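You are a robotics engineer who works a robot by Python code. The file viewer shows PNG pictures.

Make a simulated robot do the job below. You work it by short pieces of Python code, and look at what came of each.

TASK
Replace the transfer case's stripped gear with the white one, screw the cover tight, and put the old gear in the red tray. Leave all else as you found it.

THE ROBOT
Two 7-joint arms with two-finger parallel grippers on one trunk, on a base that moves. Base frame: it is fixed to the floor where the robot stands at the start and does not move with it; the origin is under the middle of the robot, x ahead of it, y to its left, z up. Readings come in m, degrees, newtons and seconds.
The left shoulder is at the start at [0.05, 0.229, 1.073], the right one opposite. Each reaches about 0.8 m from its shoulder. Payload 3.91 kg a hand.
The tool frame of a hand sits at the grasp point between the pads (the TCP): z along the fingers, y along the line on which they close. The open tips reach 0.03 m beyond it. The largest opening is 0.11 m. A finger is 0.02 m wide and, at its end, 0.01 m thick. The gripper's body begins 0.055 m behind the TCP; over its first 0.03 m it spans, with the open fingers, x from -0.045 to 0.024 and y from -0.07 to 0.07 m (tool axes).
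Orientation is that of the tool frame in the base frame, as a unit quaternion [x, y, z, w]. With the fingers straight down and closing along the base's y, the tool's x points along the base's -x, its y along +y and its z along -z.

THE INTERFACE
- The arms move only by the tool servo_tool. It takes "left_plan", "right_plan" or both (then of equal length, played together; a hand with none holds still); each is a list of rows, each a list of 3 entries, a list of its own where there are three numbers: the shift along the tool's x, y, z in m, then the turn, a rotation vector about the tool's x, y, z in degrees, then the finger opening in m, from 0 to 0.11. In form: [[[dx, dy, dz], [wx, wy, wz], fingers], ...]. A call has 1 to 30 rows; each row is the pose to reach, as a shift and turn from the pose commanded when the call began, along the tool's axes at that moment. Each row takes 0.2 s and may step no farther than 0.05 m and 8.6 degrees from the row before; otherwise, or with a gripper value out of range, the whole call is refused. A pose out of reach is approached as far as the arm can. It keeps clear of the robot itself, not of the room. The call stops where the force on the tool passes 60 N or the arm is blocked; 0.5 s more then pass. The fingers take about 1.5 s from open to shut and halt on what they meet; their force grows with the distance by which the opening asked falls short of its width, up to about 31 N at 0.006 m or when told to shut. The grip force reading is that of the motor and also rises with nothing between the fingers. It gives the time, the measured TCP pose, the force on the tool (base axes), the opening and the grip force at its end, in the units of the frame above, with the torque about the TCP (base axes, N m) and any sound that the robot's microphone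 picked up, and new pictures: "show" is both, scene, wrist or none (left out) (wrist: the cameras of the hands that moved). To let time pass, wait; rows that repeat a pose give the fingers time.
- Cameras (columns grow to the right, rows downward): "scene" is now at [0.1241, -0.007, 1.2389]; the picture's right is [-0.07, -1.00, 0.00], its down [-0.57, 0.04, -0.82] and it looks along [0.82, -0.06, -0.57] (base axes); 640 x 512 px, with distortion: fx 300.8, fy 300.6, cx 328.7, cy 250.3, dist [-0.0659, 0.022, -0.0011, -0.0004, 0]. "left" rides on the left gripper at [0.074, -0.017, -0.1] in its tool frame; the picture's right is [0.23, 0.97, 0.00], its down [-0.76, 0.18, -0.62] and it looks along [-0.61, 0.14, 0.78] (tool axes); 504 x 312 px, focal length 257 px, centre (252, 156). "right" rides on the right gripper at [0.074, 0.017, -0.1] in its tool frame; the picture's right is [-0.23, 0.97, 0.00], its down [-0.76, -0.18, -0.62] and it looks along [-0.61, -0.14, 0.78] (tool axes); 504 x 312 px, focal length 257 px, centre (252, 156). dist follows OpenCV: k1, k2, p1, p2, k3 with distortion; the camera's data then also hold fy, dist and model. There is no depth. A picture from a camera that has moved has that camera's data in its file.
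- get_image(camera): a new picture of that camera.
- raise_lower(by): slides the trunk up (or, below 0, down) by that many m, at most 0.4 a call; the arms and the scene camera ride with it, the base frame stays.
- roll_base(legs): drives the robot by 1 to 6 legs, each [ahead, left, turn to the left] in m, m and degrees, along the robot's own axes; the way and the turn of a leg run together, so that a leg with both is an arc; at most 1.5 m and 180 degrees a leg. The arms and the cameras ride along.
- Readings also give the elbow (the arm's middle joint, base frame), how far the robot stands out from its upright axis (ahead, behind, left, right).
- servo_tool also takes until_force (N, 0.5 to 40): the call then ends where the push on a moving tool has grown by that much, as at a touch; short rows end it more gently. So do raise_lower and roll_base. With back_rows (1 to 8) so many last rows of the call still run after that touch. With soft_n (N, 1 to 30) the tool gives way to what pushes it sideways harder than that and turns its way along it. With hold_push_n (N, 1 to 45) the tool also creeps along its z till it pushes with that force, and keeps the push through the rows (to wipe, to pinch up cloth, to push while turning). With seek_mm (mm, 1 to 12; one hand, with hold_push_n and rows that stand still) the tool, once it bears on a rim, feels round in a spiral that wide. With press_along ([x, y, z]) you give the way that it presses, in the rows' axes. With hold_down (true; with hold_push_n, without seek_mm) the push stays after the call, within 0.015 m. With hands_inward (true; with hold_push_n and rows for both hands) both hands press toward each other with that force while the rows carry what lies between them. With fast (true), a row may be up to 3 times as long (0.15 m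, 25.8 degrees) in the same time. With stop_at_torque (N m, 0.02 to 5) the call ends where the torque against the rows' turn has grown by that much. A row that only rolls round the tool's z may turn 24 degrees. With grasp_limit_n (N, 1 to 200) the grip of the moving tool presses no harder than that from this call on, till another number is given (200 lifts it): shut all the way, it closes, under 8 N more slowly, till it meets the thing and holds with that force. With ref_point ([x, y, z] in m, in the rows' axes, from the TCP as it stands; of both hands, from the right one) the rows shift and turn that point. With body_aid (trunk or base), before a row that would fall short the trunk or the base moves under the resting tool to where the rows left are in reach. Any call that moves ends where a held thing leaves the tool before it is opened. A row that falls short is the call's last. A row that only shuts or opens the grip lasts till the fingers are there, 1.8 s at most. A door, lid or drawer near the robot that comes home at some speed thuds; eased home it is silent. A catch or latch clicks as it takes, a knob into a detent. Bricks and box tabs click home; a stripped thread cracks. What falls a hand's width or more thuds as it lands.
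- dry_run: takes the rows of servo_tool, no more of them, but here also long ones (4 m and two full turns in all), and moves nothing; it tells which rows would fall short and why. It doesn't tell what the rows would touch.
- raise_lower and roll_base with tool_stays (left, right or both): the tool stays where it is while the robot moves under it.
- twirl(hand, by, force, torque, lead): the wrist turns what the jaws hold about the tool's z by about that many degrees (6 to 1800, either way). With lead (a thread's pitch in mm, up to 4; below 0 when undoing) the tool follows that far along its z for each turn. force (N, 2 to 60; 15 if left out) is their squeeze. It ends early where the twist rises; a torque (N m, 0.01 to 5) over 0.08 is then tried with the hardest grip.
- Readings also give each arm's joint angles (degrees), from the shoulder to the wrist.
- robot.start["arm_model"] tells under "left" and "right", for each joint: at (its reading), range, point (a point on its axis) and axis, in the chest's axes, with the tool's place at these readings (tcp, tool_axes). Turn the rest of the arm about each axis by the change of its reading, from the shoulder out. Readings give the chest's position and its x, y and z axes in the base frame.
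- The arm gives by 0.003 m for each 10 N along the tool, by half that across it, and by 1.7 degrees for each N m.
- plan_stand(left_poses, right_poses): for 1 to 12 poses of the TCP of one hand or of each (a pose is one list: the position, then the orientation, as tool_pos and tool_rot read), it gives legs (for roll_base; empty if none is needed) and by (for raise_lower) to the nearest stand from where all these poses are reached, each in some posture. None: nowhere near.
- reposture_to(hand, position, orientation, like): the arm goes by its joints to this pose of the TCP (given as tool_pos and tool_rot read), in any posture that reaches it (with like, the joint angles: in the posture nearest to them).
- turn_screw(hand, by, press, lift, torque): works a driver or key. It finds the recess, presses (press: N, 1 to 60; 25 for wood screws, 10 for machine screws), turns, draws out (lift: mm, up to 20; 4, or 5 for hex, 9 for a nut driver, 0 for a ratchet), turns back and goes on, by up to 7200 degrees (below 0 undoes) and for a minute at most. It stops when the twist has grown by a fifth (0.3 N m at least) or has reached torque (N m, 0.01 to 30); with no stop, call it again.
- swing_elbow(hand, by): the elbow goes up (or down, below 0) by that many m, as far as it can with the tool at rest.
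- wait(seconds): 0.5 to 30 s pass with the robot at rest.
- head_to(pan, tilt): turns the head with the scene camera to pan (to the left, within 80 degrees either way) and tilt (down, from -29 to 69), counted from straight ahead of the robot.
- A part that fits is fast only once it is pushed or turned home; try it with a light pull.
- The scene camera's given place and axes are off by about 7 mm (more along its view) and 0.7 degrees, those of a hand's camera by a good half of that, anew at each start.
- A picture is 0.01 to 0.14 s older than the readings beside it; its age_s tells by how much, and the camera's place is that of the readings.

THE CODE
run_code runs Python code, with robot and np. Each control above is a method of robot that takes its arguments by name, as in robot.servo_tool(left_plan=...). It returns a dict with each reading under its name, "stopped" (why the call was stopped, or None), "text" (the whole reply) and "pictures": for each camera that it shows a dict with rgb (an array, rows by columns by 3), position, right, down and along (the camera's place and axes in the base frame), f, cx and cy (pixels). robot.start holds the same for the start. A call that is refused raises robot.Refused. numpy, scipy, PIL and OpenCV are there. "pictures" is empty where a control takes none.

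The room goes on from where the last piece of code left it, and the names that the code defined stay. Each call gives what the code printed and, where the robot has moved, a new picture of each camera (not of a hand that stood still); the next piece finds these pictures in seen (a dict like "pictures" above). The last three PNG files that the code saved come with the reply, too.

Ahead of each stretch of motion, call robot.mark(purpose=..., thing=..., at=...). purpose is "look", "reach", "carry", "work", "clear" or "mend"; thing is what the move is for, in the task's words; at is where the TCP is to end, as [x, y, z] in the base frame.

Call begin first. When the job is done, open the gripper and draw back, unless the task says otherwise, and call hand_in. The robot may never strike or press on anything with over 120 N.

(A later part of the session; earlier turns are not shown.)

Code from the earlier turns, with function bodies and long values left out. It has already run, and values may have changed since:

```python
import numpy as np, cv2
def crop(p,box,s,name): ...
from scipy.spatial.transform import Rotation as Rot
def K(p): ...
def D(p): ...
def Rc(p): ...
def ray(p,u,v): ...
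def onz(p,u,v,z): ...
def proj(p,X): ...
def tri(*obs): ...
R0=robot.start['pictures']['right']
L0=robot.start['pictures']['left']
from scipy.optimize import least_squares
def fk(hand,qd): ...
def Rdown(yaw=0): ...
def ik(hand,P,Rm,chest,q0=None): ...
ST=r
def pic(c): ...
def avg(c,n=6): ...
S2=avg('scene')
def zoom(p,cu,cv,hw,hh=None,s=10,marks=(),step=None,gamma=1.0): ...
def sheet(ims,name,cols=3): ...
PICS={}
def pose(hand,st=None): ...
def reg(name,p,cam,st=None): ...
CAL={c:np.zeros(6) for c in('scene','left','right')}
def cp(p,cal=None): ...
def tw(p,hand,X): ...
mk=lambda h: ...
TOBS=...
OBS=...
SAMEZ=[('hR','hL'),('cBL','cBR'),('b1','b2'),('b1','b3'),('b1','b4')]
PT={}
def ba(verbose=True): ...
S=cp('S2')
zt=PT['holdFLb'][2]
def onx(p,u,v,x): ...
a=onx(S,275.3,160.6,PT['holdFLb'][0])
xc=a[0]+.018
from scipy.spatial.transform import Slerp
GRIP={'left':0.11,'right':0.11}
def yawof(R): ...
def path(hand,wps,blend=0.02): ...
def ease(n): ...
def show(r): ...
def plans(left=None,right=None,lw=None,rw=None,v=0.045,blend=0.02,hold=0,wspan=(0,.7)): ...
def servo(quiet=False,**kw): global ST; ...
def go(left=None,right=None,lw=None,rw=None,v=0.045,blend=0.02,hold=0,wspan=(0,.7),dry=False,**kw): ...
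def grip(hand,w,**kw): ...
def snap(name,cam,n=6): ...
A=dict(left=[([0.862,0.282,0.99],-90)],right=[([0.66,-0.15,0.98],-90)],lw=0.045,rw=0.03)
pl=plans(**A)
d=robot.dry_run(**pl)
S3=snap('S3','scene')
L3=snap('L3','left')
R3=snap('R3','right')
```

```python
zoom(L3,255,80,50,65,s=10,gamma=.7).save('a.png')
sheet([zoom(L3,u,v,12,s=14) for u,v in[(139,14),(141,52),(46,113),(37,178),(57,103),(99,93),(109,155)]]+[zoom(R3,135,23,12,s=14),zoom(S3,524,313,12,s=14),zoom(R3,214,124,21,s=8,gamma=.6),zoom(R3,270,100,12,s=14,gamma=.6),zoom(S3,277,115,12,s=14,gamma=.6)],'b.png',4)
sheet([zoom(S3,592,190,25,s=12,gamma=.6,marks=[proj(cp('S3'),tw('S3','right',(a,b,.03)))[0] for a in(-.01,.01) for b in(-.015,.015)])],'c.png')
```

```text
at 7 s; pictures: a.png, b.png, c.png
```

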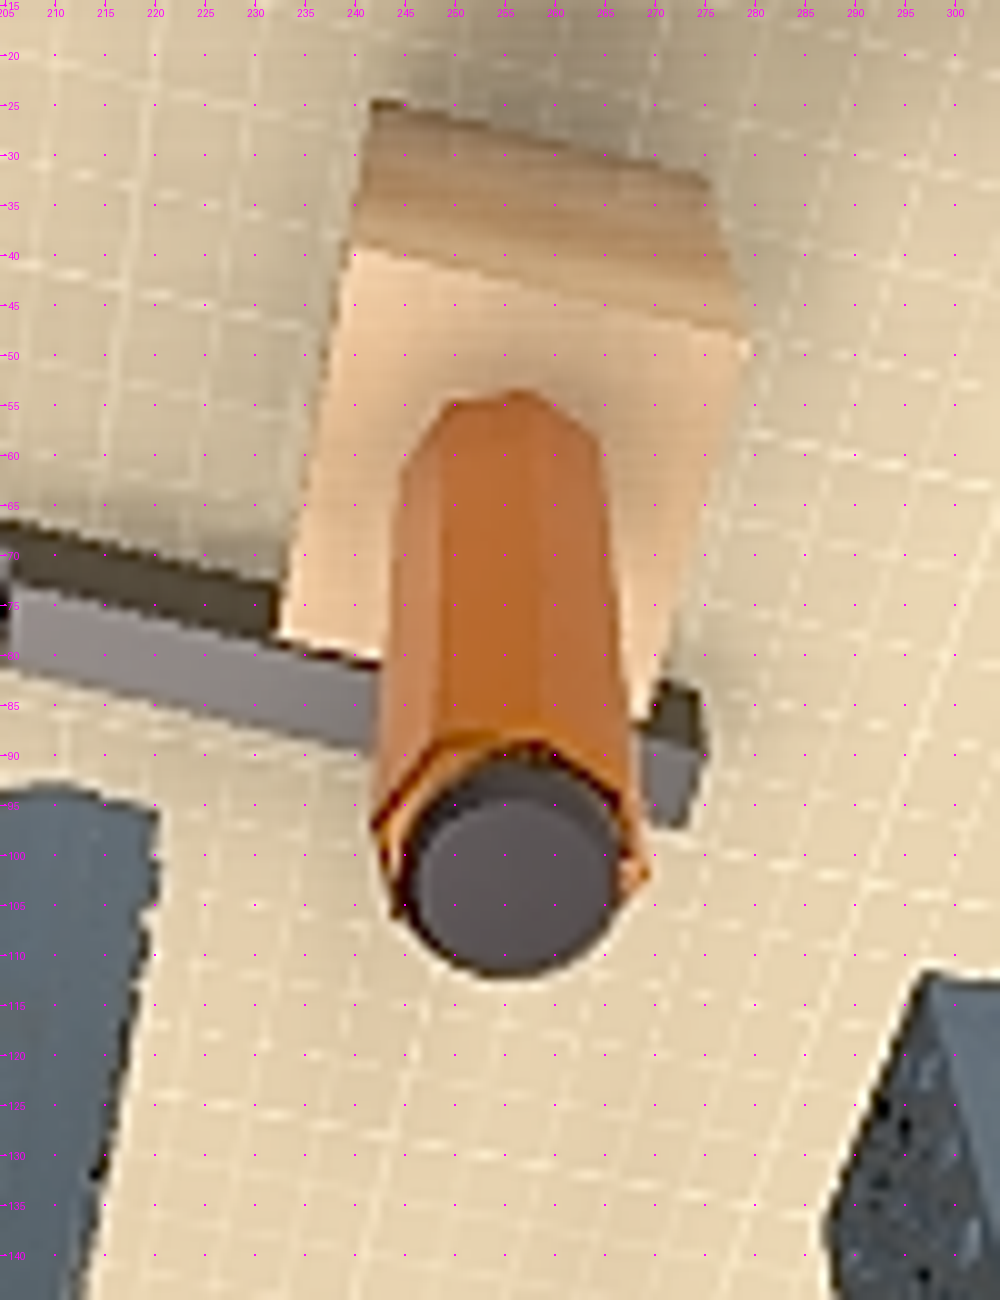

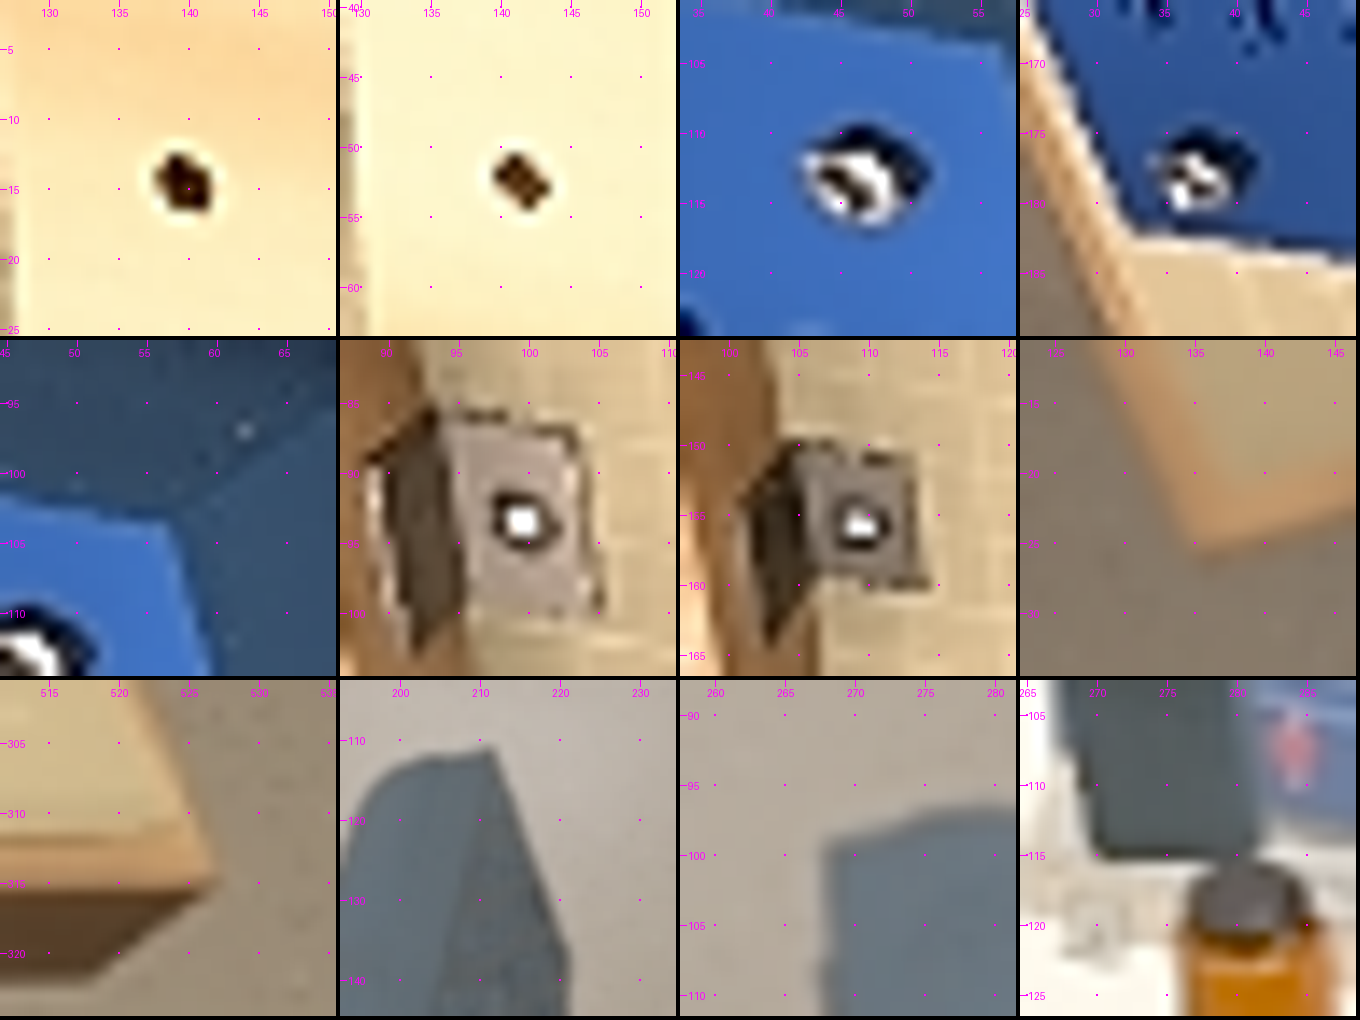

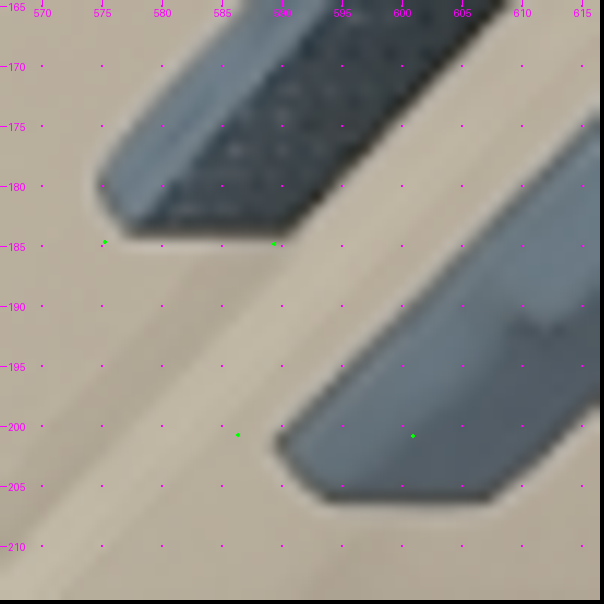

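```python
def add(k,*o): OBS.setdefault(k,[]).extend(o)
add('hL',('L3',139.6,14.6));add('hR',('L3',141.4,52.4));add('s1',('L3',45.7,113.9));add('s2',('S2',408.6,250.3),('L3',36.8,178.4));add('cBL',('L3',56.5,103.5))
add('cFR',('S2',417.3,257.5),('L3',32.5,182.5));add('holdFLb',('L3',241.6,24.3));add('holdFLt',('S2',275.3,160.6),('L3',239.3,38.5));add('holdFRt',('S2',294.5,160.6),('L3',232.3,78.3))
add('cap',('S2',280.6,118),('L3',255.8,103.3));add('tc',('S3',527.5,315.3),('R3',135,26.5));add('brk',('L3',99.6,93.4),('R2',307.3,21.0))
TOBS+=[('L3','left',(.01,-.0224,.03),220.5,95.6),('L3','left',(.01,.0224,.03),297,111.4),('L3','left',(-.01,.0224,.03),286.7,137.3),
('R3','right',(.01,-.0151,.03),211.7,110.6),('R3','right',(-.01,-.0151,.03),221.4,137.3),('R3','right',(.01,.0151,.03),267.6,99.2),
('S3','right',(.01,.0151,.03),577.5,184.3),('S3','right',(-.01,.0151,.03),591,184.3),('S3','right',(.01,-.0151,.03),589,201)]
def key(n,h): return (h,)+tuple(np.round(PICS[n]['st'][h+'_tool_pos'],4))
PE={}
def pj(c,X):
    pos,R,p=c;q=(X-pos)@R;x,y=q[0]/q[2],q[1]/q[2];k1,k2,p1,p2,k3=D(p);r2=x*x+y*y;s=1+k1*r2+k2*r2*r2
    return np.array([p['f']*(x*s+2*p1*x*y+p2*(r2+2*x*x))+p['cx'],p.get('fy',p['f'])*(y*s+p1*(r2+2*y*y)+2*p2*x*y)+p['cy']])
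rv=lambda w:cv2.Rodrigues(np.array(w,float))[0]
def ba(verbose=True,only=None,sp=.0007,sr=.002):
    names=list(OBS);cams=['scene','left','right']
    used=sorted({t[0] for t in TOBS}|{o[0] for k in OBS for o in OBS[k]})
    keys=sorted({key(t[0],t[1]) for t in TOBS}|{key(n,PICS[n]['cam']) for n in used if PICS[n]['cam']!='scene'});nk=len(keys)
    KEY={(n,h):key(n,h) for n in used for h in('left','right')};PO={(n,h):pose(h,PICS[n]['st']) for n in used for h in('left','right')};RC={n:Rc(PICS[n]) for n in used}
    x0=np.r_[np.concatenate([CAL[c] for c in cams]),[0,0,0],np.concatenate([PE.get(k,np.zeros(6)) for k in keys]),np.concatenate([tri(*[(cp(n),u,v) for n,u,v in OBS[k]])[0] for k in names])]
    def f(x,show=False):
        cal={c:x[6*i:6*i+6] for i,c in enumerate(cams)};g=x[18:21];pe=dict(zip(keys,x[21:21+6*nk].reshape(-1,6)));P=dict(zip(names,x[21+6*nk:].reshape(-1,3)));res=[];C={}
        for n in used:
            p=PICS[n];e=cal[p['cam']];R=RC[n]@rv(e[3:]);pos=p['position']+RC[n]@e[:3]
            if p['cam']!='scene':
                d=pe[KEY[n,p['cam']]];t=PO[n,p['cam']][0];Q=rv(d[3:]);pos=t+d[:3]+Q@(pos-t);R=Q@R
            C[n]=(pos,R,p)
        for n,h,X,u,v in TOBS:
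            X=np.array(X)+g*np.sign(X);t,R=PO[n,h];d=pe[KEY[n,h]]
            e=pj(C[n],t+d[:3]+rv(d[3:])@R@X)-[u,v];res+=list(e/.6)
            if show and np.abs(e).max()>1: print('T',n,h,X,e)
        for k in names:
            for n,u,v in OBS[k]:
                e=pj(C[n],P[k])-[u,v];res+=list(e/.4)
                if show and np.abs(e).max()>1: print(k,n,e)
        for a,b in SAMEZ: res.append((P[a][2]-P[b][2])/.0003)
        res+=list(cal['scene']/([.004,.004,.008]+[.008]*3))
        for c in('left','right'):res+=list(cal[c]/([.0025,.0025,.005]+[.005]*3))
        res+=list(g/[.0005,.0005,.0005])
        for k in keys: res+=list(pe[k]/([sp]*3+[sr]*3))
        return np.array(res)
    s=least_squares(f,x0,x_scale=.001,loss='soft_l1',max_nfev=25);f(s.x,verbose)
    for i,c in enumerate(cams):CAL[c]=s.x[6*i:6*i+6]
    PE.update(dict(zip(keys,s.x[21:21+6*nk].reshape(-1,6))));PT.update(dict(zip(names,s.x[21+6*nk:].reshape(-1,3))))
    if verbose:
        for c in cams:print(c,CAL[c][:3]*1000,np.degrees(CAL[c][3:]))
        print('g',s.x[18:21],'cost',s.cost)
        for n in used:
            if PICS[n]['cam']!='scene': d=PE[KEY[n,PICS[n]['cam']]];print(' pe',n,np.round(d[:3]*1000,1),np.round(np.degrees(d[3:]),2))
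        for k in only or names:print(k,PT[k])
SAMEZ+=[('s1','s2'),('cBL','cFR'),('holdFLt','holdFRt')]
ba()
L=cp('L3');z=PT['cap'][2]-.006
V=np.array([onz(L,u,v,z) for u,v in[(243.5,106.5),(241.6,97),(248,88),(258.5,86.3),(268,93),(269.7,102.3)]]);print(V);d=np.diff(V,axis=0);print(np.degrees(np.arctan2(d[:,1],d[:,0])))
V=np.array([onz(L,u,v,PT['holdFLt'][2]+.001) for u,v in[(244.3,61.5),(249.3,54.7),(257.5,53.2),(264.5,58.3)]]);print(V);d=np.diff(V,axis=0);print(np.degrees(np.arctan2(d[:,1],d[:,0])))
print(onz(L,279.5,48.5,PT['holdFLt'][2]))
```

```text
T L2 left [-0.0096 -0.0558  0.03  ] [ 0.5843 -1.3718]
T L3 left [ 0.0096 -0.0232  0.03  ] [-2.0813  1.5748]
T L3 left [0.0096 0.0232 0.03  ] [-2.2034  2.0116]
T L3 left [-0.0096  0.0232  0.03  ] [-1.7224  1.4689]
T R3 right [0.0096 0.0159 0.03  ] [-1.5525 -1.3405]
scene [ 3.9426 -0.0953 -9.4477] [ 0.0077 -0.079   0.1708]
left [-2.3637 -0.6535 -9.1191] [-0.3937  0.1705  0.0483]
right [ 3.9431 -2.2355 -0.4415] [-0.264   0.3266  0.0468]
g [-0.0004  0.0008 -0.    ] cost 39.81844038668388
 pe L2 [ 0.1 -0.1 -0.3] [ 0.08 -0.01 -0.05]
 pe L3 [-0.6  0.1  0.1] [-0.03  0.07  0.1 ]
 pe R2 [ 0.6  0.6 -0.3] [ 0.02 -0.05 -0.05]
 pe R3 [-0.1 -0.4  0.4] [-0.   -0.   -0.01]
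hR [0.748  0.2483 0.8134]
hL [0.7478 0.2845 0.8134]
wg [ 0.6469 -0.058   0.8184]
s1 [0.6664 0.1813 0.8599]
cBL [0.6776 0.1939 0.8565]
cBR [0.6784 0.0669 0.8565]
b1 [0.7141 0.4312 0.8076]
b2 [0.7122 0.652  0.8076]
b3 [0.5861 0.6511 0.8077]
b4 [0.5883 0.4302 0.8076]
holdFLb [0.845  0.2952 0.7977]
s2 [0.6312 0.0788 0.8598]
cFR [0.621  0.0665 0.8565]
holdFLt [0.8449 0.2952 0.8523]
holdFRt [0.8454 0.2587 0.8523]
cap [0.8636 0.2765 0.9289]
tc [ 0.5558 -0.1075  0.7941]
brk [0.6917 0.1804 0.7987]
[[0.857  0.269  0.9229]
 [0.8541 0.276  0.9229]
 [0.8571 0.2836 0.9229]
 [0.8638 0.2864 0.9229]
 [0.8715 0.2831 0.9229]
 [0.8746 0.2765 0.9229]]
[112.05    68.7565  22.7711 -23.27   -65.1598]
[[0.854  0.2773 0.8533]
 [0.8571 0.2842 0.8533]
 [0.864  0.2871 0.8533]
 [0.8712 0.2842 0.8533]]
[ 65.758   23.1441 -22.0034]
[0.8822 0.2952 0.8523]
at 7 s; pictures: none, as the robot has not moved
```

```python
CT={}
for h,p in(('left',L0),('right',R0)):
    t,R=pose(h,robot.start);CT[h]=(R.T@(p['position']-t),R.T@Rc(p));print(CT[h])
def tool_from(p,h):
    R=Rc(p)@CT[h][1].T;return p['position']-R@CT[h][0],R
for n in('L2','L3','R2','R3'):
    p=PICS[n];h=p['cam'];t,R=tool_from(p,h);t1,R1=pose(h,p['st']);print(n,t,(t-t1)*1000,Rot.from_matrix(R@R1.T).as_rotvec(degrees=True))
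def refresh():
    global ST
    ST=dict(ST)
    for h in('left','right'):
        t,R=tool_from(pic(h),h);ST[h+'_tool_pos']=t.tolist();ST[h+'_tool_rot']=Rot.from_matrix(R).as_quat().tolist()
for i in '23':
    for c in 'SLR':
        for h,k in(('left','L'),('right','R')):
            t,R=tool_from(PICS[k+i],h);PICS[c+i]['st'][h+'_tool_pos']=t.tolist();PICS[c+i]['st'][h+'_tool_rot']=Rot.from_matrix(R).as_quat().tolist()
refresh();print(pose('left'))
ba()
```

```text
(array([ 0.0743, -0.0151, -0.0995]), array([[ 0.2283, -0.7616, -0.6065],
       [ 0.9736,  0.1795,  0.1412],
       [ 0.0013, -0.6227,  0.7825]]))
(array([ 0.073 ,  0.017 , -0.1001]), array([[-0.2298, -0.7612, -0.6064],
       [ 0.9732, -0.1808, -0.1418],
       [-0.0017, -0.6228,  0.7824]]))
L2 [0.631  0.4241 1.008 ] [ 2.5207 -2.2195  0.6025] [ 0.1112 -0.0563 -0.0867]
L3 [0.8613 0.2773 0.9842] [-1.0911 -1.0241  0.1902] [-0.0331 -0.1204  0.0643]
R2 [0.6856 0.1075 1.0373] [-0.0974 -0.0311 -0.2928] [-0.0902  0.0153  0.0992]
R3 [ 0.6615 -0.1489  0.9792] [ 0.5365 -0.474   1.1738] [-0.1384 -0.1297  0.1097]
(array([0.8613, 0.2773, 0.9842]), array([[ 0.0045,  1.    , -0.0036],
       [ 1.    , -0.0045, -0.0006],
       [-0.0006, -0.0036, -1.    ]]))
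T R2 right [0.0096 0.0558 0.03  ] [-0.1148 -1.3135]
scene [ 3.9125 -1.8036 -7.8481] [-0.036   0.0488  0.2539]
left [-4.3242  0.8868 -8.2276] [-0.3867  0.0242  0.1518]
right [ 4.4696 -1.9253  0.3759] [-0.1773  0.2054 -0.0755]
g [-0.0004  0.0007  0.    ] cost 18.41926015401595
 pe L2 [-0.6  0.  -0.5] [ 0.02  0.01 -0.07]
 pe L3 [-0.  -0.2  0.1] [-0.04  0.02  0.19]
 pe R2 [0.8 0.3 0.4] [ 0.05 -0.04 -0.08]
 pe R3 [-0.1 -0.  -0.1] [ 0.   -0.   -0.01]
hR [0.7475 0.2467 0.8157]
hL [0.7472 0.2826 0.8157]
wg [ 0.6472 -0.0581  0.8199]
s1 [0.6665 0.1804 0.8619]
cBL [0.6776 0.1929 0.8585]
cBR [0.6784 0.0667 0.8585]
b1 [0.7148 0.4287 0.8091]
b2 [0.7134 0.6481 0.8091]
b3 [0.588  0.6476 0.8091]
b4 [0.5896 0.4281 0.8091]
holdFLb [0.8438 0.2931 0.8001]
s2 [0.6313 0.0787 0.8618]
cFR [0.6211 0.0665 0.8585]
holdFLt [0.8437 0.2931 0.8542]
holdFRt [0.8441 0.2568 0.8542]
cap [0.8622 0.2745 0.9303]
tc [ 0.5564 -0.1072  0.7956]
brk [0.6915 0.1794 0.8011]
at 7 s; pictures: none, as the robot has not moved
```

```python
sa=.2287;ca=np.sqrt(1-sa*sa);sb=.6228;cb=np.sqrt(1-sb*sb)
for h,sg in(('left',1),('right',-1)):
    CT[h]=(np.array([.0737,-sg*.0173,-.1]),np.array([[sg*sa,ca,0],[-cb*ca,sg*cb*sa,-sb],[-sb*ca,sg*sb*sa,cb]]).T)
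RAW={'2':{'left':([0.6285,0.4263,1.0074],),'right':([0.6857,0.1075,1.0376],)},'3':{'left':([0.8624,0.2783,0.984],),'right':([0.661,-0.1484,0.978],)}}
DR={'L2':[0.1112,-0.0563,-0.0867],'L3':[-0.0331,-0.1204,0.0643],'R2':[-0.0902,0.0153,0.0992],'R3':[-0.1384,-0.1297,0.1097]}
def setcam(p):
    h=p['cam'];t,R=pose(h,p['st']);p['position']=t+R@CT[h][0];p['right'],p['down'],p['along']=(R@CT[h][1]).T
for i in '23':
    for h,k in(('left','L'),('right','R')):
        p=PICS[k+i];t,R=tool_from(p,h);R1=Rot.from_rotvec(DR[k+i],degrees=True).as_matrix().T@pose(h,p['st'])[1]
        print(k+i,(t-RAW[i][h][0])*1000)
        t=(t+RAW[i][h][0])/2;qq=Rot.from_matrix([R,R1]).mean().as_quat().tolist()
        for c in 'SLR': PICS[c+i]['st'][h+'_tool_pos']=t.tolist();PICS[c+i]['st'][h+'_tool_rot']=qq
        setcam(p)
        f_=fk(h,p['st'][h+'_joint angles']);print('  fk',(f_[0]+p['st']['chest position']-t)*1000)
ST=dict(PICS['L3']['st'])
def settle(r):
    global ST
    ST={k:v for k,v in r.items() if k!='pictures'}
    for h in('left','right'):
        t,R=tool_from(pic(h),h);t1,R1=pose(h,r)
        ST[h+'_tool_pos']=((t+t1)/2).tolist();ST[h+'_tool_rot']=Rot.from_matrix([R,R1]).mean().as_quat().tolist()
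    return ST
def servo(quiet=False,**kw):
    r=robot.servo_tool(**kw);settle(r)
    for h in GRIP:
        if h+'_plan' in kw: GRIP[h]=kw[h+'_plan'][-1][2]
    if not quiet: show(ST)
    return r
def snap(name,cam,n=5):
    p=reg(name,avg(cam,n),cam)
    if cam!='scene': setcam(p)
    return p
print(S2['position'],S3['position'],S2['along'],S3['along'],S2['st']['chest position'],S3['st']['chest position'])
ba()
L=cp('L3');z=PT['cap'][2]-.006
def circ(V):
    s=least_squares(lambda x:np.hypot(V[:,0]-x[0],V[:,1]-x[1])-x[2],[V[:,0].mean(),V[:,1].mean(),.01]);return s.x
print(circ(np.array([onz(L,u,v,z) for u,v in[(243.5,106.5),(241.6,97),(248,88),(258.5,86.3),(268,93),(269.7,102.3)]])))
print(circ(np.array([onz(L,u,v,PT['holdFLt'][2]+.001) for u,v in[(244.3,61.5),(249.3,54.7),(257.5,53.2),(264.5,58.3)]])))
print((onz(L,279.5,48.5,PT['holdFLt'][2])+onz(L,232.3,78.3,PT['holdFLt'][2]))/2,onz(L,255.8,103.3,PT['cap'][2]),pose('left'))
```

```text
L2 [ 1.9475 -0.1724  0.0964]
  fk [-0.1672 -0.3581 -1.2703]
R2 [ 0.6546 -0.1971 -0.1946]
  fk [ 0.368   0.9084 -0.0397]
L3 [ 0.955  -0.4568 -0.3269]
  fk [ 0.3189  0.4833 -0.4967]
R3 [ 0.3691 -1.226   1.2696]
  fk [0.2283 0.6597 0.3483]
[0.3862 0.1983 1.2083] [0.3871 0.1985 1.2081] [ 0.576  -0.0005 -0.8174] [ 0.5756 -0.0004 -0.8177] [0.2801, 0.1983, 1.0723] [0.2813, 0.1988, 1.072]
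T R2 right [0.0096 0.0559 0.03  ] [-0.0861 -1.1682]
scene [ 3.6045 -0.6026 -9.2399] [0.0085 0.0102 0.2093]
left [-2.2449  0.438  -8.3781] [-0.4319  0.0221  0.1207]
right [ 4.4679 -1.2207  0.38  ] [-0.1816  0.2247 -0.0366]
g [-0.0004  0.0008  0.    ] cost 16.660726295614545
 pe L2 [ 0.1 -0.3 -0.3] [ 0.03 -0.02 -0.07]
 pe L3 [-0.3  0.2 -0. ] [-0.01  0.03  0.17]
 pe R2 [0.3 0.5 0.1] [ 0.04 -0.03 -0.06]
 pe R3 [-0.1 -0.3  0.2] [-0.  0. -0.]
hR [0.748  0.2477 0.8142]
hL [0.7477 0.2838 0.8142]
wg [ 0.647  -0.0584  0.819 ]
s1 [0.6665 0.181  0.8607]
cBL [0.6776 0.1935 0.8573]
cBR [0.6785 0.0667 0.8573]
b1 [0.7146 0.4305 0.808 ]
b2 [0.7129 0.6508 0.8079]
b3 [0.5869 0.6501 0.808 ]
b4 [0.5889 0.4297 0.8079]
holdFLb [0.8448 0.2943 0.7986]
s2 [0.6312 0.0787 0.8607]
cFR [0.6209 0.0664 0.8573]
holdFLt [0.8448 0.2944 0.853 ]
holdFRt [0.8452 0.2579 0.853 ]
cap [0.8634 0.2757 0.9295]
tc [ 0.5556 -0.1072  0.7953]
brk [0.6916 0.1799 0.7996]
[0.8637 0.2751 0.0102]
[0.8636 0.2758 0.0101]
[0.8635 0.2759 0.853 ] [0.8638 0.2754 0.9295] (array([0.8629, 0.2781, 0.9838]), array([[ 0.0053,  1.    , -0.0052],
       [ 1.    , -0.0053, -0.0004],
       [-0.0004, -0.0052, -1.    ]]))
at 7 s; pictures: none, as the robot has not moved
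```

```python
DRV=np.array([0.8637,0.2756,0.895])
robot.mark(purpose='reach',thing='screwdriver',at=DRV.tolist())
go(left=[([DRV[0],DRV[1],0.945],-70),(DRV,-67.2)],lw=0.032,v=0.035)
L4=snap('L4','left');S4=snap('S4','scene')
L=cp('L4');mk=[proj(L,tw('L4','left',(0,0,z)))[0] for z in np.arange(-.0345,.05,.01)]
zoom(L4,255,140,70,70,s=7,marks=mk+[proj(L,PT['cap'])[0]],gamma=.7).save('a.png');zoom(S4,282,135,30,40,s=10,gamma=.7).save('b.png');print(mk[0],proj(L,PT['cap']))
```

```text
stopped: None t 8.7
left [0.8648 0.2748 0.8958] yaw -67.1 z [0.0047 0.0042] F [1.0, -0.3, -0.2] T [-0.01, -0.01, -0.01] w 0.0334 g 0.1 [89.8, 12.2, -86.8, 57.6, 87.8, -92.5, -21.6]
right [ 0.6617 -0.1487  0.9785] yaw -89.9 z [0.0002 0.0036] F [0.4, 0.2, -0.1] T [0.05, 0.01, -0.02] w 0.0303 g 0.0 [101.9, 74.9, -85.0, 114.4, -80.0, 103.5, -49.1]
left joints allow a turn about the tool's z of : [150.0, -190.0]
[257.3559 197.3342] [[256.3613 193.3625]]
at 9 s; pictures: scene, left, a.png, b.png
```

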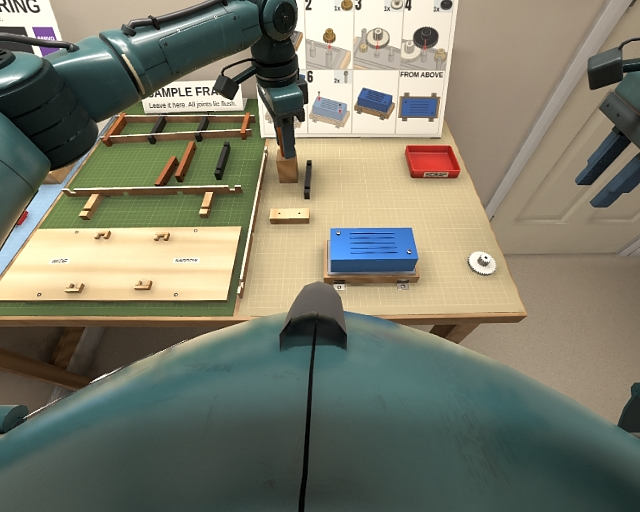

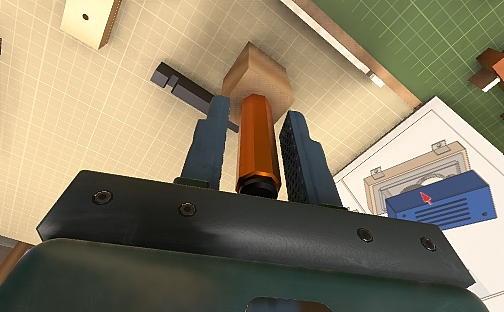

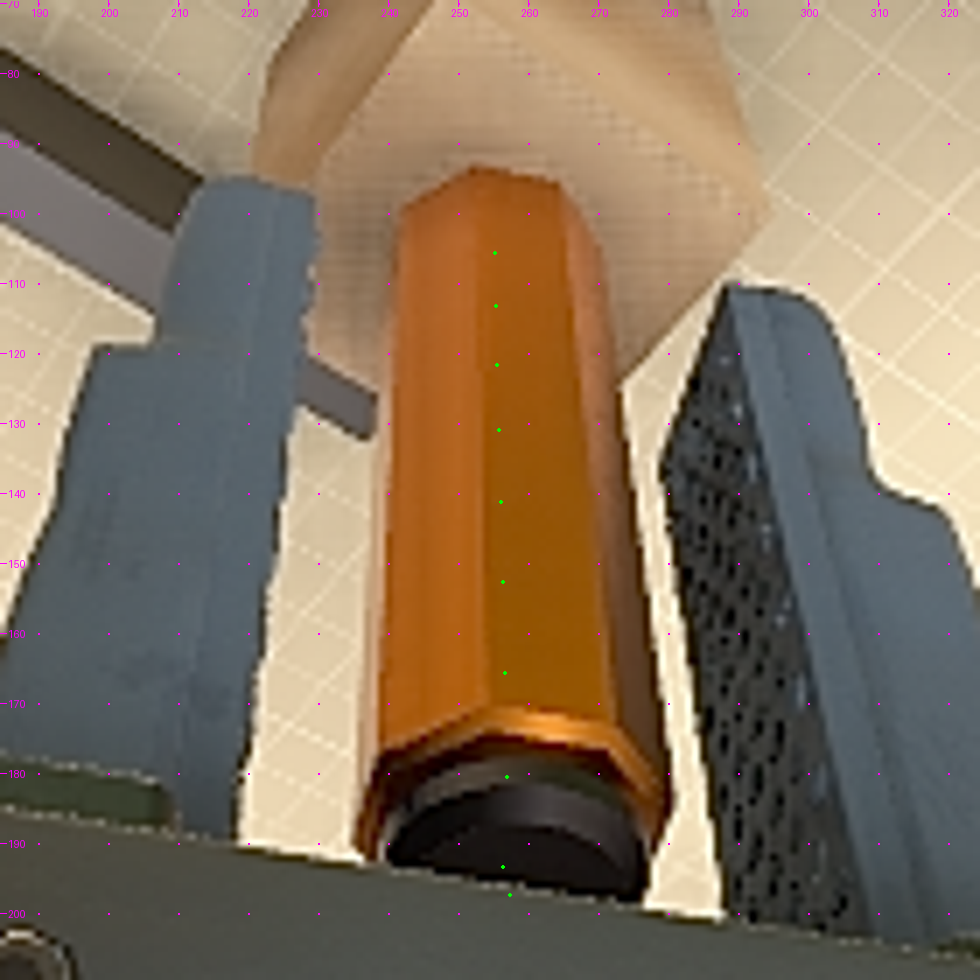

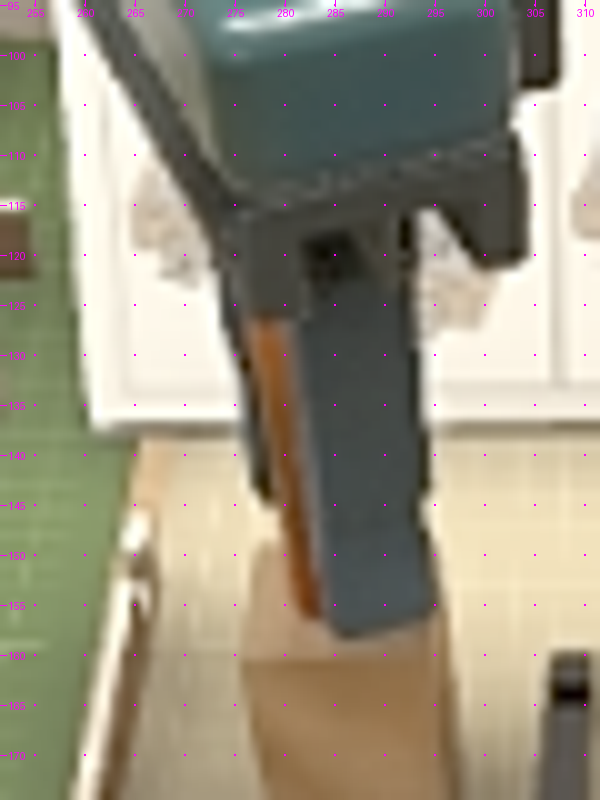

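```python
def tcam(h):
    p=dict(f=257.1,cx=252.,cy=156.,cam=h,position=CT[h][0]);p['right'],p['down'],p['along']=CT[h][1].T;return cp(p)
TL=tcam('left')
for z in(.040,.042,.044):print(z,circ(np.array([onz(TL,u,v,z) for u,v in[(241.3,99.3),(252,93),(264.5,95.3),(270.5,105)]]))*1000)
for z in(-.0255,-.0275,-.0295):print(z,circ(np.array([onz(TL,u,v,z) for u,v in[(238.5,178.3),(253.8,172.3),(271.7,175.3),(280.8,185.5)]]))*1000)
t,R=pose('left');print(R.T@(DRV-t)*1000)
S=cp('S4');mk=[proj(S,tw('S4','left',(a,b,.03)))[0] for a in(-.0096,.0096) for b in(-.0175,.0175)];print(mk)
zoom(S4,285,145,20,20,s=20,gamma=.7,marks=mk).save('b.png')
```

```text
0.04 [ 1.5585 -0.6999 10.1184]
0.042 [ 0.5182 -0.4288 10.2562]
0.044 [-0.5221 -0.1577 10.394 ]
-0.0255 [-4.8549  1.2333 10.981 ]
-0.0275 [-2.819   0.6964 10.7109]
-0.0295 [-0.7831  0.1595 10.4409]
[ 1.1567 -0.7326  0.7773]
[array([293.6611, 152.5601]), array([287.7095, 142.1593]), array([283.8601, 155.1366]), array([278.1974, 144.5753])]
at 9 s; pictures: b.png
```

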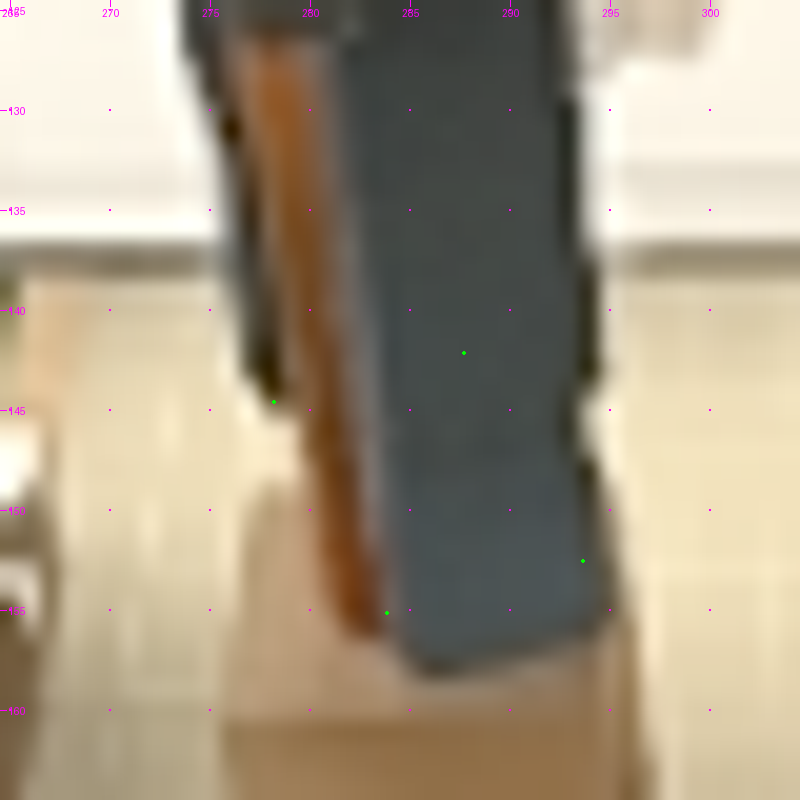

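```python
grip('left',0.0)
DRVPOSE=pose('left')
assert 0.013<ST['left_width']<0.022
s1=PT['s1'].copy();s2=PT['s2'].copy()
robot.mark(purpose='carry',thing='screwdriver',at=[s1[0],s1[1],0.972])
t=DRVPOSE[0]
go(left=[([t[0],t[1],0.99],None),([s1[0]+.03,s1[1]+.015,0.99],-87),([s1[0],s1[1],0.972],-90)],v=0.035,blend=.015)
L5=snap('L5','left');S5=snap('S5','scene')
mk=[proj(TL,(0,0,z))[0] for z in np.arange(.04,.121,.01)]
zoom(L5,255,80,50,45,s=10,marks=mk,gamma=.8).save('a.png');zoom(S5,338,205,30,40,s=12,gamma=.8).save('b.png')
```

```text
stopped: None t 9.4
left [0.8648 0.2748 0.8956] yaw -67.1 z [0.0055 0.0036] F [0.1, -0.5, 0.0] T [0.0, 0.0, -0.01] w 0.0178 g 30.6 [89.7, 12.2, -86.7, 57.6, 87.7, -92.5, -21.6]
right [ 0.6617 -0.1487  0.9784] yaw -89.9 z [0.0002 0.0036] F [0.6, 0.8, -0.9] T [0.0, -0.01, 0.02] w 0.0303 g 0.1 [101.9, 74.9, -85.0, 114.4, -80.0, 103.5, -49.1]
left_mean force : [-0.01, 0.05, -0.06]
right_mean force : [-0.11, 0.06, -0.12]
left joints allow a turn about the tool's z of : [150.0, -190.0]
stopped: None t 12.1
left [0.6675 0.1826 0.9725] yaw -89.7 z [-0.0047 -0.0021] F [-0.6, 0.3, -0.4] T [-0.02, 0.02, -0.04] w 0.0178 g 30.5 [96.6, 12.8, -81.2, 99.1, 98.4, -98.9, -2.2]
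right [ 0.6617 -0.1486  0.9784] yaw -89.9 z [0.0001 0.0035] F [-0.3, 0.2, -1.0] T [-0.01, 0.01, -0.01] w 0.0303 g 0.0 [101.8, 74.9, -85.1, 114.5, -80.1, 103.4, -49.2]
left joints allow a turn about the tool's z of : [170.0, -210.0]
at 12 s; pictures: scene, left, a.png, b.png
```

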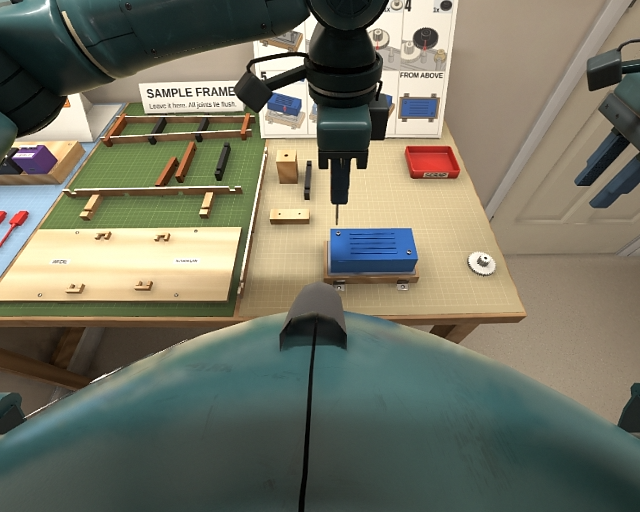

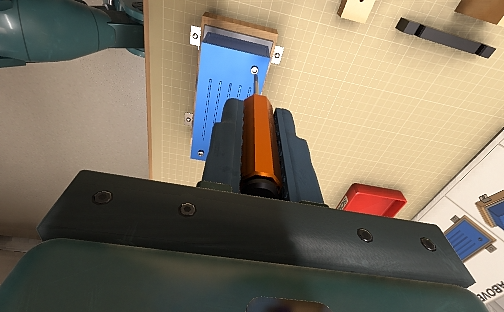

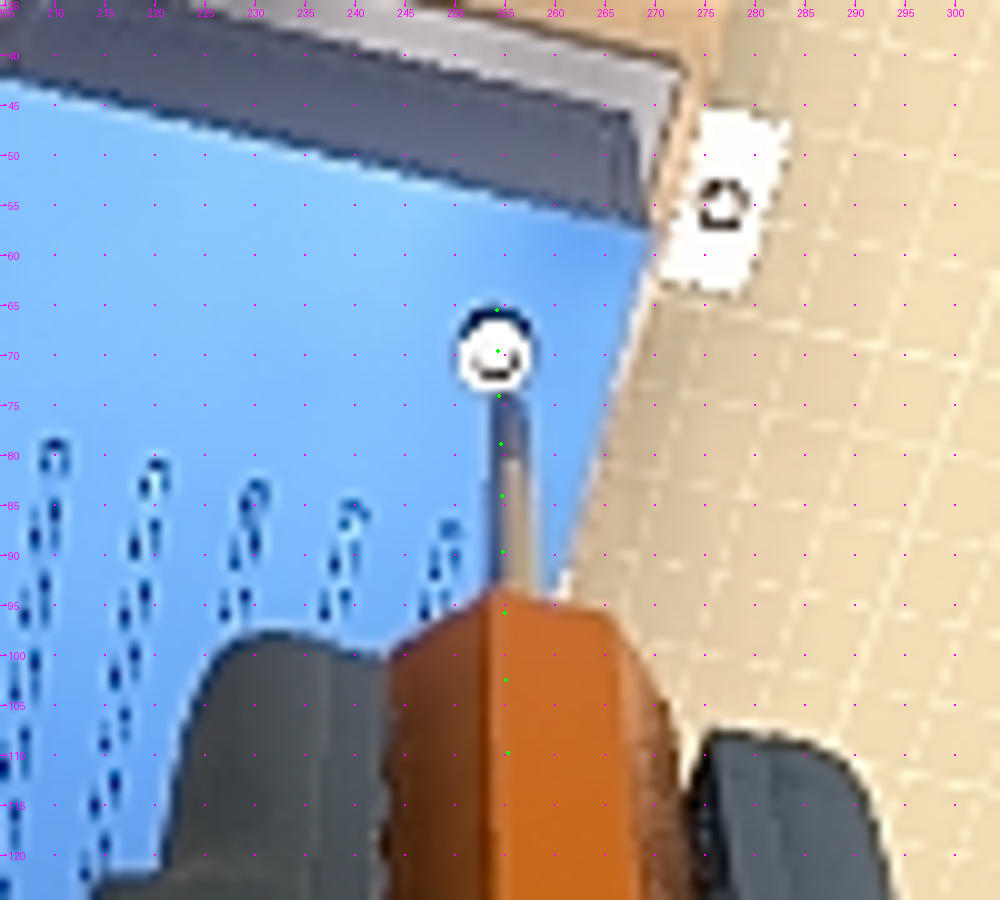

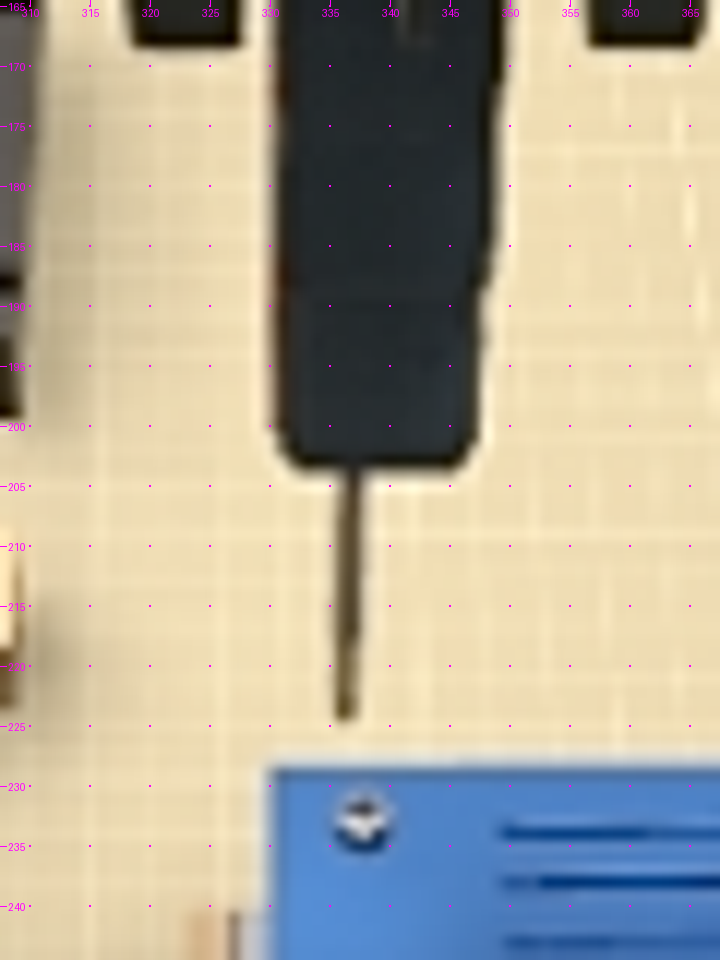

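```python
print(S5['position'],S5['along'],ST['chest position'])
a=tri((cp('L5'),255.3,74.3),(cp('S5'),336.2,224.0));b=tri((cp('L5'),254.0,70.2),(cp('S5'),337.7,232.5));print(a,b,(a[0]-b[0])*1000)
t,R=pose('left');print('tip in tool',R.T@(a[0]-t),'screw',R.T@(b[0]-t))
sheet([zoom(L5,u,v,12,s=14) for u,v in[(254,72),(201,153),(192,158),(195,35),(188,119)]]+[zoom(S5,408,252,12,s=14)],'a.png',3)
```

```text
[0.3869 0.1988 1.2096] [ 0.5757 -0.0005 -0.8176] [0.2809, 0.2, 1.0738]
(array([0.6673, 0.1842, 0.8789]), [array([0.1, 0.8]), array([-0.3,  0.2])]) (array([0.667, 0.181, 0.86 ]), [array([-0. , -0.1]), array([ 0.1, -0. ])]) [ 0.362   3.2183 18.95  ]
tip in tool [0.0018 0.0003 0.0935] screw [-0.0013  0.      0.1125]
at 12 s; pictures: a.png
```

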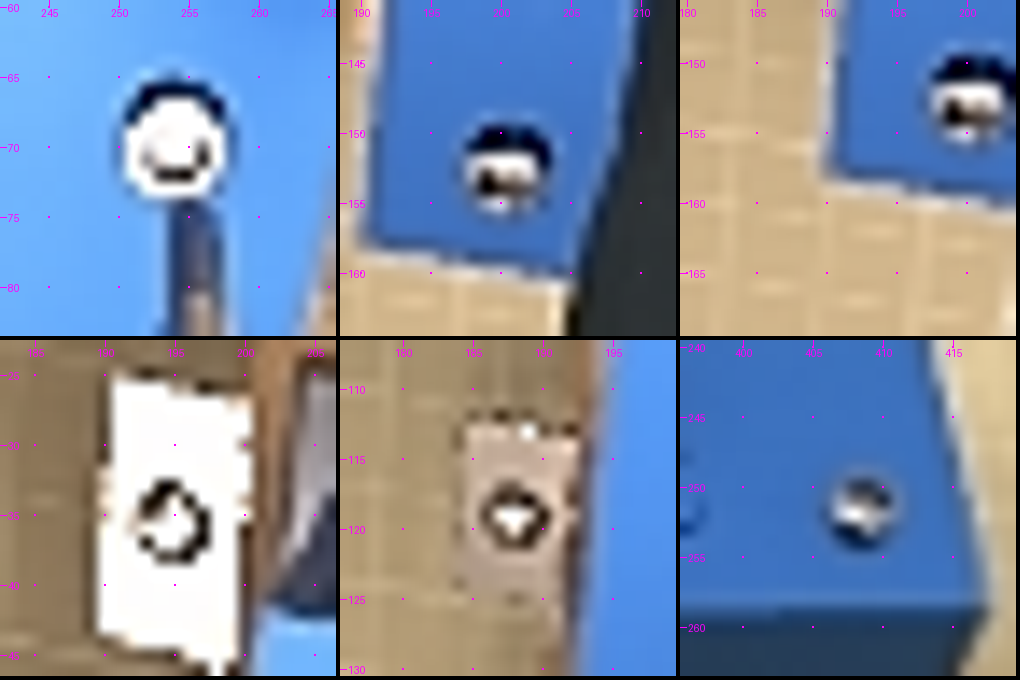

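```python
TIP=np.array([.0018,.0004,.094])
def nudge(hand,d,w=(0,0,0),g=None,n=2,hold=0,**kw):
    g=GRIP[hand] if g is None else g
    rows=[[(np.array(d)*k/n).tolist(),(np.array(w,float)*k/n).tolist(),g] for k in range(1,n+1)]
    return servo(**{hand+'_plan':rows+[rows[-1]]*hold},**kw)
robot.mark(purpose='work',thing='cover screw (far left)',at=[0.667,0.1795,0.9605])
nudge('left',[-.0031,-.0005,.012])
L6=snap('L6','left');S6=snap('S6','scene')
sheet([zoom(L6,255,76,15,s=16),zoom(S6,338,228,15,s=16)],'a.png')
```

```text
stopped: None t 12.9
left [0.6668 0.178  0.9597] yaw -89.7 z [-0.0054 -0.002 ] F [-0.8, 0.0, -0.1] T [0.0, 0.02, 0.01] w 0.0178 g 30.8 [95.5, 12.2, -82.1, 99.2, 97.1, -97.9, -1.8]
right [ 0.6617 -0.1488  0.9784] yaw -89.9 z [0.0002 0.0036] F [-0.3, 0.4, 0.3] T [0.0, 0.0, 0.0] w 0.0303 g 0.1 [101.8, 74.9, -85.0, 114.5, -80.1, 103.4, -49.1]
left joints allow a turn about the tool's z of : [170.0, -210.0]
at 13 s; pictures: scene, left, a.png
```

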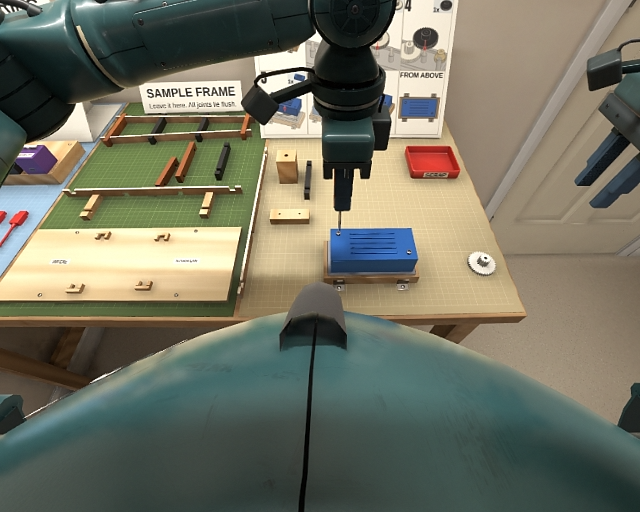

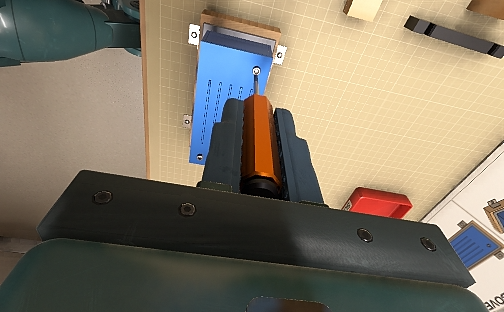

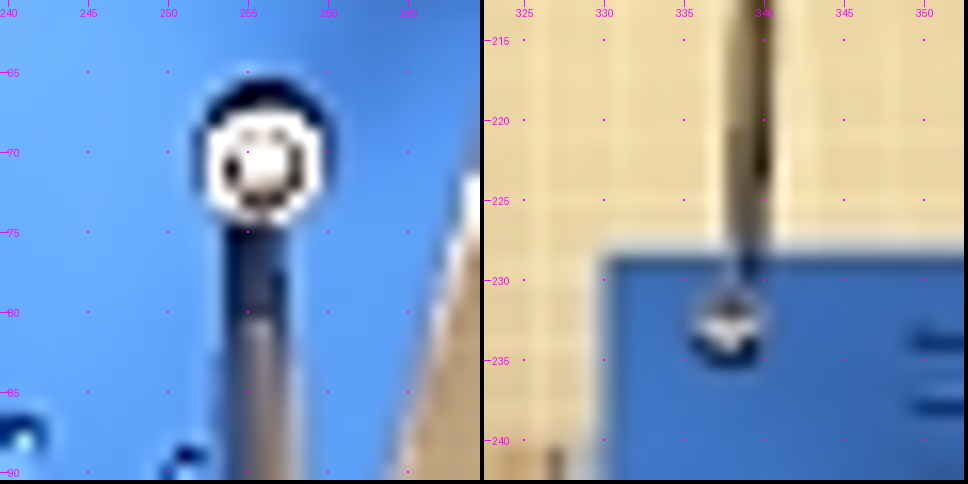

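```python
a=tri((cp('L6'),255.3,75.0),(cp('S6'),338.6,229.7));b=tri((cp('L6'),255.9,70.9),(cp('S6'),337.7,232.5));print(a,b,(a[0]-b[0])*1000)
t,R=pose('left');print('tip in tool',R.T@(a[0]-t),'screw',R.T@(b[0]-t))
```

```text
(array([0.6664, 0.18  , 0.8671]), [array([0. , 0.2]), array([-0.1,  0.1])]) (array([0.6667, 0.181 , 0.8602]), [array([-0. , -0.1]), array([ 0., -0.])]) [-0.2533 -1.0187  6.857 ]
tip in tool [0.0021 0.0002 0.0926] screw [0.0031 0.0005 0.0994]
at 13 s; pictures: none, as the robot has not moved
```

```python
TIP=np.array([.002,.0003,.093])
r=robot.turn_screw(hand='left',by=-1080,press=10,lift=5);print(r['text']);settle(r);show(ST)
L7=snap('L7','left');S7=snap('S7','scene');print('tip',tw('L7','left',TIP))
sheet([zoom(L7,255,72,20,s=14),zoom(S7,338,228,20,s=14)],'a.png')
```

```text
t: 76.9
left_tool_pos: [0.6661, 0.1814, 0.9598]
left_tool_rot: [-0.388, 0.922, 0.004, 0.009]
left_wrist_force: [-0.6, 0.4, -0.1]
left_torque: [-0.01, -0.02, 0.04]
left_width: 0.0178
left_grasp_force: 30.9
left_joint angles: [91.7, 11.7, -78.1, 99.9, 93.0, -102.5, 134.3]
left_elbow: [0.6353, 0.4734, 1.0866]
right_tool_pos: [0.6607, -0.1482, 0.9785]
right_tool_rot: [0.706, 0.708, 0.001, -0.002]
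right_wrist_force: [0.3, -0.6, -0.2]
right_torque: [0.02, 0.0, -0.01]
right_width: 0.0303
right_grasp_force: 0.0
right_joint angles: [101.9, 74.9, -85.0, 114.5, -80.0, 103.5, -49.2]
right_elbow: [0.4251, -0.3234, 1.0983]
trunk travel left (down, up): [-0.294, 0.209]
robot x, y, heading: [0.2834, 0.1994, -0.2]
stands out: [0.442, 0.295, 0.326, 0.586]
chest position: [0.2806, 0.1972, 1.0721]
chest axes: [[1.0, 0.0, 0.0001], [0.0, 1.0, 0.0], [-0.0001, 0.0, 1.0]]
head pan, tilt: [0.0, 54.8]
turned: -161.0
stopped: None t 76.9
left [0.667  0.1815 0.959 ] yaw 45.6 z [0.0136 0.0152] F [-0.6, 0.4, -0.1] T [-0.01, -0.02, 0.04] w 0.0178 g 30.9 [91.7, 11.7, -78.1, 99.9, 93.0, -102.5, 134.3]
right [ 0.6614 -0.1489  0.9788] yaw -89.9 z [0.0004 0.0036] F [0.3, -0.6, -0.2] T [0.02, 0.0, -0.01] w 0.0303 g 0.0 [101.9, 74.9, -85.0, 114.5, -80.0, 103.5, -49.2]
turned : -161.0
tip [0.6667 0.1817 0.866 ]
at 77 s; pictures: scene, left, a.png
```

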